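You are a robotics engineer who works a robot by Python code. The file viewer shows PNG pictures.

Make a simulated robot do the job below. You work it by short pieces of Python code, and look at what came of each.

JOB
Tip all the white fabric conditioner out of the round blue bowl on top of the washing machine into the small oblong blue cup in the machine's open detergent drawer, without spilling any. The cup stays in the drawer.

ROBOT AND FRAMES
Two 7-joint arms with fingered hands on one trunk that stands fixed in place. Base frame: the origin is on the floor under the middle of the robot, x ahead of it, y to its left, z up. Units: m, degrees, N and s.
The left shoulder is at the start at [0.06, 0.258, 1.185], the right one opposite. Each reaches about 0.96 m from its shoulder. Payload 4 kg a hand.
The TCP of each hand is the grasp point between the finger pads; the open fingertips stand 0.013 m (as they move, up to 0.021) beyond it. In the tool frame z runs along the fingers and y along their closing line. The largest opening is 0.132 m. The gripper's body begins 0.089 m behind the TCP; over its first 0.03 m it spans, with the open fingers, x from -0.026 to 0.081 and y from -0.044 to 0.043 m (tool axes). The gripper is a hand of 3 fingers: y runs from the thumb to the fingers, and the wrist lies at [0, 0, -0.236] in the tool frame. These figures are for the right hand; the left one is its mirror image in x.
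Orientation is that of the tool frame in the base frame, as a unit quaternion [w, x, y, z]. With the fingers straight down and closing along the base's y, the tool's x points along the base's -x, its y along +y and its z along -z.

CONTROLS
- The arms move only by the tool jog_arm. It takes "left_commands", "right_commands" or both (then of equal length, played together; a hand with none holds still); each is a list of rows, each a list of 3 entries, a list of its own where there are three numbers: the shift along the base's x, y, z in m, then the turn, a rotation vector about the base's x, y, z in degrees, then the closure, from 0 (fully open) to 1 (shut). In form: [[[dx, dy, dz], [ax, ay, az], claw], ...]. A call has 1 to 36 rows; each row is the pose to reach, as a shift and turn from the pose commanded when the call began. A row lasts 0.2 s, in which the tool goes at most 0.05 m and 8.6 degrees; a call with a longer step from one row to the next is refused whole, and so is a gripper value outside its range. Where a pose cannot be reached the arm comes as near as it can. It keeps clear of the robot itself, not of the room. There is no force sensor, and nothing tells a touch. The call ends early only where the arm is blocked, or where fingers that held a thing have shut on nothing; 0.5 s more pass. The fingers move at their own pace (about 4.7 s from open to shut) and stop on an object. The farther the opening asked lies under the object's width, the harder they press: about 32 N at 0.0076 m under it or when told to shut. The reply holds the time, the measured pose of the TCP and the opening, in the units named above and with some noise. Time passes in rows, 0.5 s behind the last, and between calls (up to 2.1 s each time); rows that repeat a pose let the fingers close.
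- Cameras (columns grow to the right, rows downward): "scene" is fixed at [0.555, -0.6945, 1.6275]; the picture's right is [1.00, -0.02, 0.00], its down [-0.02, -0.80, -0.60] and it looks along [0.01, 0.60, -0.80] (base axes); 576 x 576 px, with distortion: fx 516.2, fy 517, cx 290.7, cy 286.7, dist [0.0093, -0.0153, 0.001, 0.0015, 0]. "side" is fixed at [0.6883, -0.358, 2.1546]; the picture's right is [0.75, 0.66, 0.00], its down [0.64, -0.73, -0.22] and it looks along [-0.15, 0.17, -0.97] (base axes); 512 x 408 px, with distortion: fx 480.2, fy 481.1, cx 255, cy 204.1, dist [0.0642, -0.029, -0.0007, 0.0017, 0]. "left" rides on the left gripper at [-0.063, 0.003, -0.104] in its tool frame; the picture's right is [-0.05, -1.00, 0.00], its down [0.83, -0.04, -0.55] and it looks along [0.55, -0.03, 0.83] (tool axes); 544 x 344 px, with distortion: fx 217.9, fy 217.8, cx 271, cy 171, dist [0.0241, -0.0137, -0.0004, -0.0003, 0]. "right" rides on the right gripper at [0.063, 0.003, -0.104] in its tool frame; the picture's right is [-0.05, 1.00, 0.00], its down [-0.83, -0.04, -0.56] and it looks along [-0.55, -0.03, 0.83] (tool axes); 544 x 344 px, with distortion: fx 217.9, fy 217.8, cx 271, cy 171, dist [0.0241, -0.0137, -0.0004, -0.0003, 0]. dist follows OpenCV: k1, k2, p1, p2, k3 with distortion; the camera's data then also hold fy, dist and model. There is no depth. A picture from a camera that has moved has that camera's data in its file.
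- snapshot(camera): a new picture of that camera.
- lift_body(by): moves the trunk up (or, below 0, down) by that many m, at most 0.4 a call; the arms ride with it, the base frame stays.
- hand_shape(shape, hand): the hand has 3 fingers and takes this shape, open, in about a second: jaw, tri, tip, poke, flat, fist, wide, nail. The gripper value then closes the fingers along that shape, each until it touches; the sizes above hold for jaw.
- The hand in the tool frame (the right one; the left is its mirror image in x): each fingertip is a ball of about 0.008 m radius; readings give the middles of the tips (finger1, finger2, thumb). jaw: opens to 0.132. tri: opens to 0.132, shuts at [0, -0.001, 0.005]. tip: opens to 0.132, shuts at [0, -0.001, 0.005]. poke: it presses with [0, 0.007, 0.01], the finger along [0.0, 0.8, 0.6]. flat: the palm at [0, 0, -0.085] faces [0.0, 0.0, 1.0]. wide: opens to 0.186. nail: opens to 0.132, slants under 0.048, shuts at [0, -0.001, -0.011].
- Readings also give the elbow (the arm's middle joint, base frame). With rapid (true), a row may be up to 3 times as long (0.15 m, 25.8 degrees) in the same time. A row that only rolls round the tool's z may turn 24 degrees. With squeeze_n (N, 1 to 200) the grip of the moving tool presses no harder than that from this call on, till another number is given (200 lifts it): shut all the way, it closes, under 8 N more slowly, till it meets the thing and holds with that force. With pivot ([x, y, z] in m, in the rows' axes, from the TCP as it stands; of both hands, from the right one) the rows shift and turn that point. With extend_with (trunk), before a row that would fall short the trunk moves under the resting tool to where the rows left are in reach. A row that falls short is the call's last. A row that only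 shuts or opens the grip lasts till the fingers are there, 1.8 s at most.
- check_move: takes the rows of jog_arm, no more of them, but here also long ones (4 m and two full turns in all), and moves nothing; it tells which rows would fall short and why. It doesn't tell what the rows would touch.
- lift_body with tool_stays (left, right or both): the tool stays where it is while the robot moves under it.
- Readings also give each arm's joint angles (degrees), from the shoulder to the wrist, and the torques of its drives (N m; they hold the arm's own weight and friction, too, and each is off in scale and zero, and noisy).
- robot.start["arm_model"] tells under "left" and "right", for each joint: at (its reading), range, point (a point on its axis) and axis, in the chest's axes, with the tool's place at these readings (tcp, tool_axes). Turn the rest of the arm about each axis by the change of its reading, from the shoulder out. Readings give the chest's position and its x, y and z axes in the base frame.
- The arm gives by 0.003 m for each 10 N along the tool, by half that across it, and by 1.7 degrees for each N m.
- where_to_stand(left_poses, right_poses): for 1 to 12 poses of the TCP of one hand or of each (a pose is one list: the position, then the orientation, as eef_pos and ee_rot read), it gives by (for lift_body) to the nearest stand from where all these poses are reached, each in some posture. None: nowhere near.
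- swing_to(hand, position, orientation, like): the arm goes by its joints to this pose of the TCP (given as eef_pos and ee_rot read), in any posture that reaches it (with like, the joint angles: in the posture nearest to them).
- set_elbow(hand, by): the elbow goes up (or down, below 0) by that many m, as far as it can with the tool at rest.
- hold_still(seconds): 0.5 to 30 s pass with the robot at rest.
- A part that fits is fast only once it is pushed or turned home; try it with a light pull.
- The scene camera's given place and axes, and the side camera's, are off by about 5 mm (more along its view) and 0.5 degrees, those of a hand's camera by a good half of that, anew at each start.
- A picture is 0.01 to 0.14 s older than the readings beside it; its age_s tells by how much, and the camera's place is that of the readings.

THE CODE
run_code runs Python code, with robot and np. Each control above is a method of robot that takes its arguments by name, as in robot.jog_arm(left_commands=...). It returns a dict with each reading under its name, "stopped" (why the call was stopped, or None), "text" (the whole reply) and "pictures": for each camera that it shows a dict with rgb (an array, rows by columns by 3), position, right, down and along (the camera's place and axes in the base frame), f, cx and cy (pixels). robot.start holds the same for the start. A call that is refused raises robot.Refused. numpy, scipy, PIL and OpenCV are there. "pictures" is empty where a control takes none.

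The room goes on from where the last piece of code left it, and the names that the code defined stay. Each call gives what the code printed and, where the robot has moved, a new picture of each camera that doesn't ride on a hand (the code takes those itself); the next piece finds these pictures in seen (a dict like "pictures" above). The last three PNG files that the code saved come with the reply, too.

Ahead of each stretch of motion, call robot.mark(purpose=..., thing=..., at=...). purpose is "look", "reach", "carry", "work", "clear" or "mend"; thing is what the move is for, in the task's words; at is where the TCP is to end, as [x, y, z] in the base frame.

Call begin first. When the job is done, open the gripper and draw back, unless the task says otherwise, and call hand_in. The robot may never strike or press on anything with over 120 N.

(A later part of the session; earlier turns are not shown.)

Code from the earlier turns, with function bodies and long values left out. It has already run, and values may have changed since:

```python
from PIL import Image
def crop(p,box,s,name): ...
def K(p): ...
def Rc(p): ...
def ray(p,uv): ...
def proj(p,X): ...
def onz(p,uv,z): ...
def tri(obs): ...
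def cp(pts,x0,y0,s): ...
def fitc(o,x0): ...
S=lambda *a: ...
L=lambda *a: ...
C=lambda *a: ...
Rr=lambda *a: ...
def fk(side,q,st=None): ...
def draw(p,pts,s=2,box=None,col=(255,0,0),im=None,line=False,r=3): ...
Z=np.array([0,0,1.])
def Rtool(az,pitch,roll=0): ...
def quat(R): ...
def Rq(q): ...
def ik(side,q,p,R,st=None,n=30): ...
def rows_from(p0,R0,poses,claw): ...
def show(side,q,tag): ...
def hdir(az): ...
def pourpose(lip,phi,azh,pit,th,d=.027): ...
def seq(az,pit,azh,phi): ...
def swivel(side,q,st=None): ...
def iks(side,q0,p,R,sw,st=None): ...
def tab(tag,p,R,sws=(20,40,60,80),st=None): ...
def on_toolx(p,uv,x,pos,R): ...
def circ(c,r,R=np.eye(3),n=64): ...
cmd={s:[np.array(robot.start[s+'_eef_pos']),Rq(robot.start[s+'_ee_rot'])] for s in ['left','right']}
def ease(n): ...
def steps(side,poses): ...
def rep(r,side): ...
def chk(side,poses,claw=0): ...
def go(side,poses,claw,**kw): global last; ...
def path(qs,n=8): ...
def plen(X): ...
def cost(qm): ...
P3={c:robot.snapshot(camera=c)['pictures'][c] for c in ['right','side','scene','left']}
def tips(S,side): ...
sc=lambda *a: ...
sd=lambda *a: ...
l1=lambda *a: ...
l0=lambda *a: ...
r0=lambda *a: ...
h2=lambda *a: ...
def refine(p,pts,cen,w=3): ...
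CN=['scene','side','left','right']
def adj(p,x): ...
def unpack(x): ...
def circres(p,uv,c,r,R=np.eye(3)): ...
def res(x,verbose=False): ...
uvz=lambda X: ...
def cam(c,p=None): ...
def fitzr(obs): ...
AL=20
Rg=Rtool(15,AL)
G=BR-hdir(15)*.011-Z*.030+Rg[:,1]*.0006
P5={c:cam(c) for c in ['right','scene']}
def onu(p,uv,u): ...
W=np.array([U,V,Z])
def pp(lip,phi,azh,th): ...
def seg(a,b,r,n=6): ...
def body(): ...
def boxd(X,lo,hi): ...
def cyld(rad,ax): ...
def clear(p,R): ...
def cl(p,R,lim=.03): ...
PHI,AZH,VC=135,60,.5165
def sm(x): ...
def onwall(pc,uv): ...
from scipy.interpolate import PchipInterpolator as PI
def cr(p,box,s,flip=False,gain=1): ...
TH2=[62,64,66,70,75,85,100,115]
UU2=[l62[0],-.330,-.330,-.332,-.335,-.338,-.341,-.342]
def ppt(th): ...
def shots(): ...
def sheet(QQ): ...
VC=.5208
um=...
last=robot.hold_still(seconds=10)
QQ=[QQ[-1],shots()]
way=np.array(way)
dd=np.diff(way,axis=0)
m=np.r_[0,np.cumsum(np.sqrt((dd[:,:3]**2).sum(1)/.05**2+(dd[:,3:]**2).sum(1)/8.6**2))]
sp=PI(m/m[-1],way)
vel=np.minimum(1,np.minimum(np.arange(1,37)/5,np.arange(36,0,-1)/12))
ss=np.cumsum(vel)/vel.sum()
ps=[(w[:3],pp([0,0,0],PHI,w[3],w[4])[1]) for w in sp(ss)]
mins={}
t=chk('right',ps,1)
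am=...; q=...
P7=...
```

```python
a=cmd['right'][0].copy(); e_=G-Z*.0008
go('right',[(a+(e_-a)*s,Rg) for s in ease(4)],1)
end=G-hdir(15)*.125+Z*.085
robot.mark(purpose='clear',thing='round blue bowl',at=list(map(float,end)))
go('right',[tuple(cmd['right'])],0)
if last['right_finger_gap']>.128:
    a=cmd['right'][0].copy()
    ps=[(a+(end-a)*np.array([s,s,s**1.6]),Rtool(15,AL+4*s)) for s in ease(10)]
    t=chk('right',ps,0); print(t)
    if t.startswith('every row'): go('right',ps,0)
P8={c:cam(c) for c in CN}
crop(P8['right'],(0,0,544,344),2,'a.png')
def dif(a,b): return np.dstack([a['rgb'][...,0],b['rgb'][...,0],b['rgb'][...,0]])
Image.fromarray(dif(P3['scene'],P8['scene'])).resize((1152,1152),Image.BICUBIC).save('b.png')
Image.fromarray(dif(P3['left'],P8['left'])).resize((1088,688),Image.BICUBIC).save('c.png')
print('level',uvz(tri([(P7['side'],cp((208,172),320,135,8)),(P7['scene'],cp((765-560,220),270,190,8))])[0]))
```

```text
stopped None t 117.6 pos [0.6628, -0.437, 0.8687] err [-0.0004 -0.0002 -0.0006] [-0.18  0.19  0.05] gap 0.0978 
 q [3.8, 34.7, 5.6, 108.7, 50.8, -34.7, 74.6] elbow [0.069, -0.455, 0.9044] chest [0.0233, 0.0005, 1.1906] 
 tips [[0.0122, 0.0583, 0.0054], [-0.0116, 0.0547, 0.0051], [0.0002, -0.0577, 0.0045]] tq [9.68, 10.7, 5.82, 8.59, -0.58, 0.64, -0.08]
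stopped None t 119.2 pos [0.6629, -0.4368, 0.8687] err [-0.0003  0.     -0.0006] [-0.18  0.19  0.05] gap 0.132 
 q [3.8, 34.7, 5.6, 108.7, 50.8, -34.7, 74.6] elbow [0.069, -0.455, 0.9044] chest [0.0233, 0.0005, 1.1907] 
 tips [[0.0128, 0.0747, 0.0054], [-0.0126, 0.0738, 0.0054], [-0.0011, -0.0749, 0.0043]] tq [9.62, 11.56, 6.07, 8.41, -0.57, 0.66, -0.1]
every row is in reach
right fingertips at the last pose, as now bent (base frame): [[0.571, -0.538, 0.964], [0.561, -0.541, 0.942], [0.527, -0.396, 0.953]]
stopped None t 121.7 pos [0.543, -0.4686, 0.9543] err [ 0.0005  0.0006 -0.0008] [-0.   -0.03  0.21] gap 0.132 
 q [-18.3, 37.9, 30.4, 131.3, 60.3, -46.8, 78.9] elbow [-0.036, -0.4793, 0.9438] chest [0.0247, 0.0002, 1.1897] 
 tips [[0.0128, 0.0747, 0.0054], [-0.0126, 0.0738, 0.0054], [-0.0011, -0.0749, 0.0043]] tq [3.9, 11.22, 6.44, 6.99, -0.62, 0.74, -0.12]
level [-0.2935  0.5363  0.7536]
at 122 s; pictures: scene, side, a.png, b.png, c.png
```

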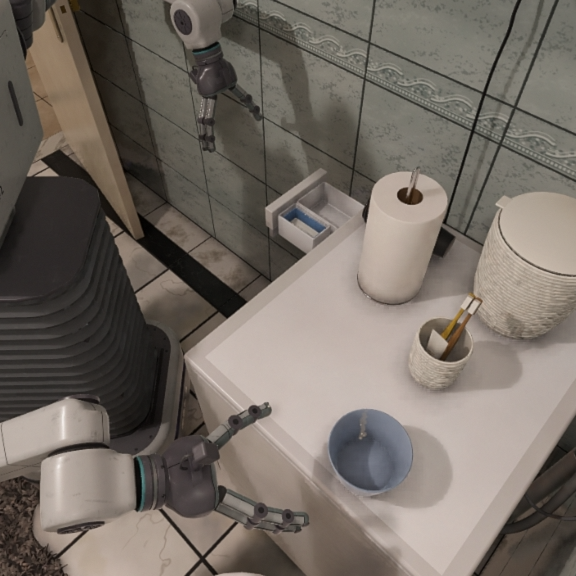

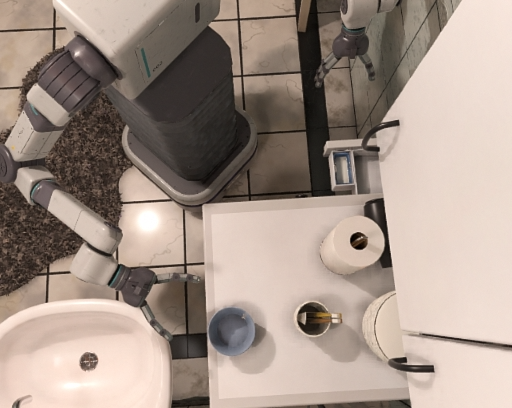

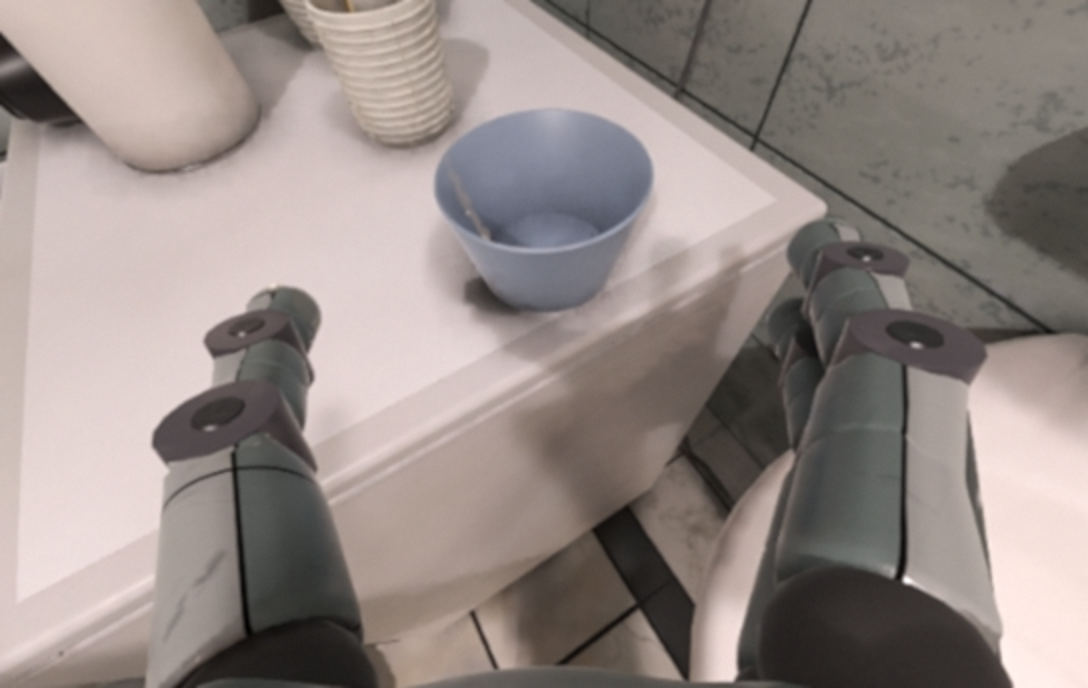

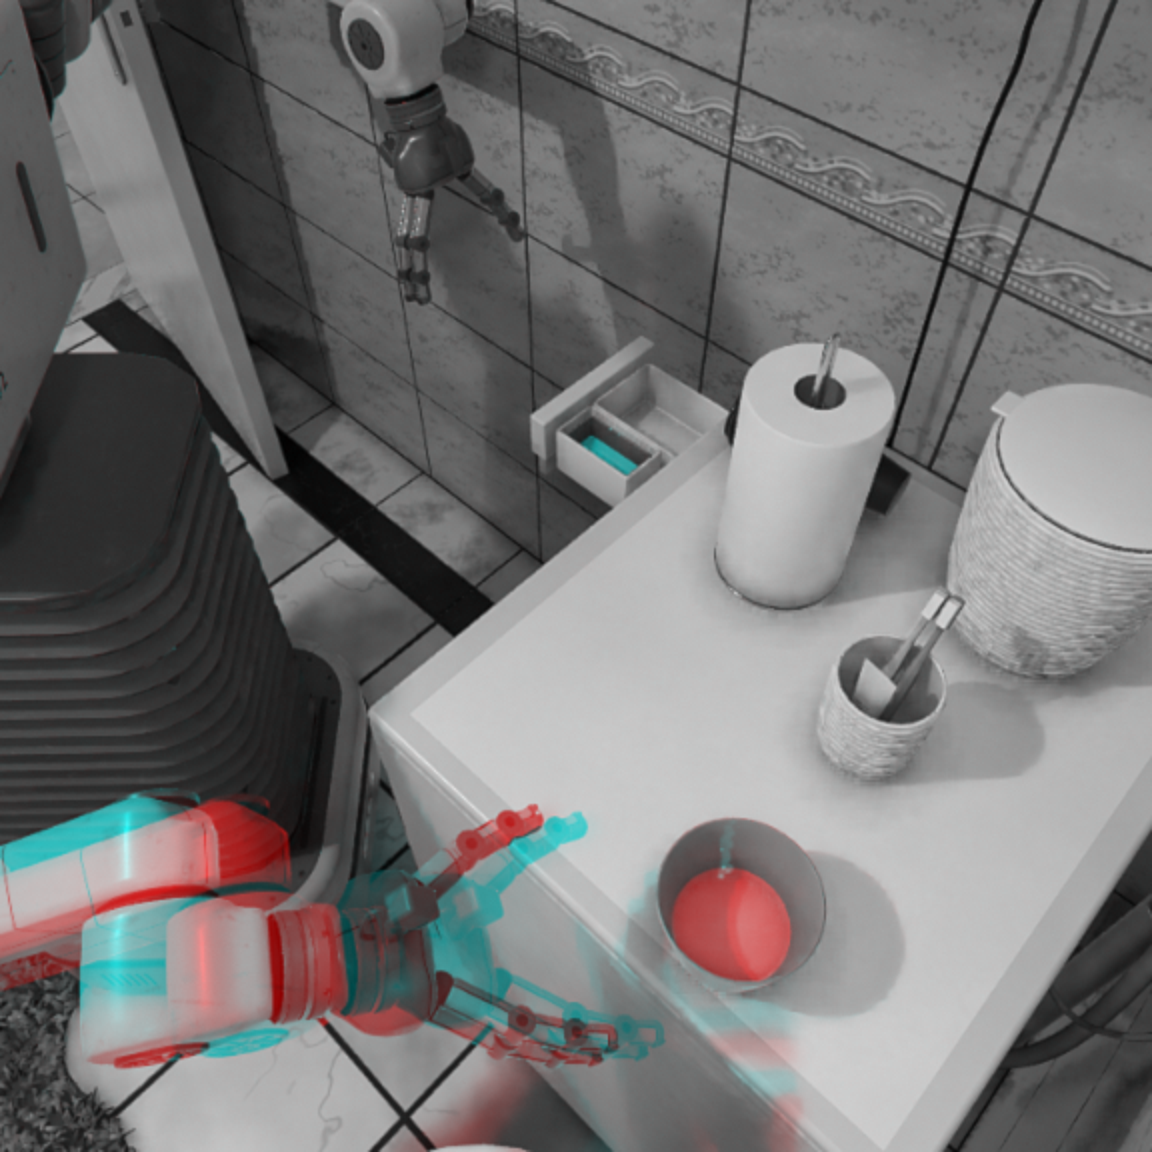

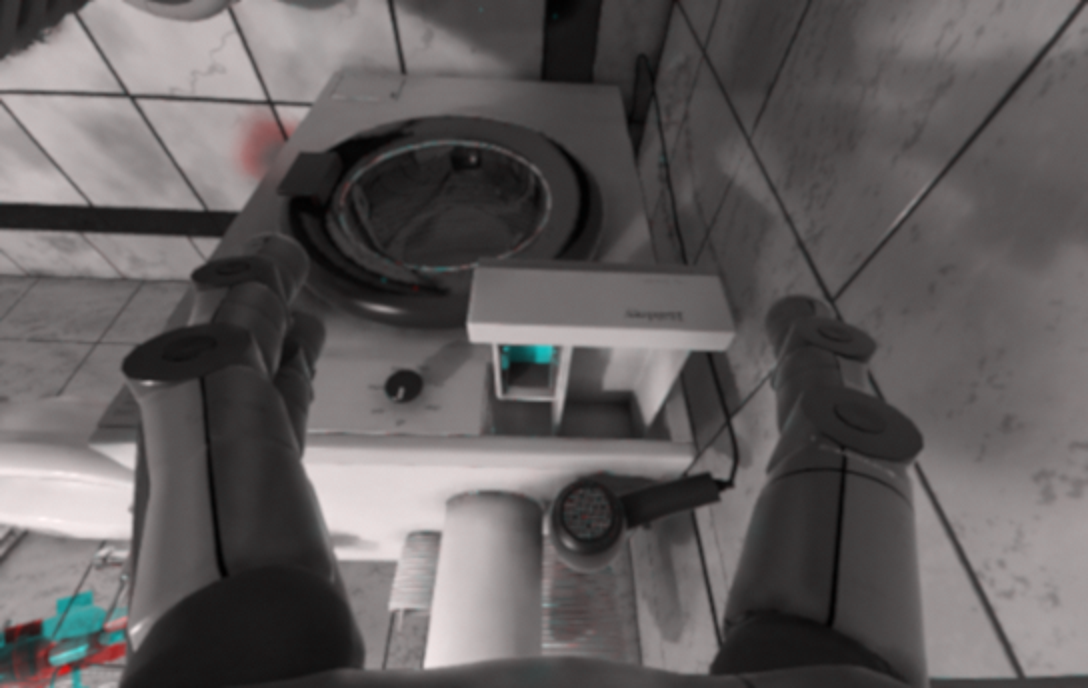

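Request:
hand_in()

```text
Handed in.
```

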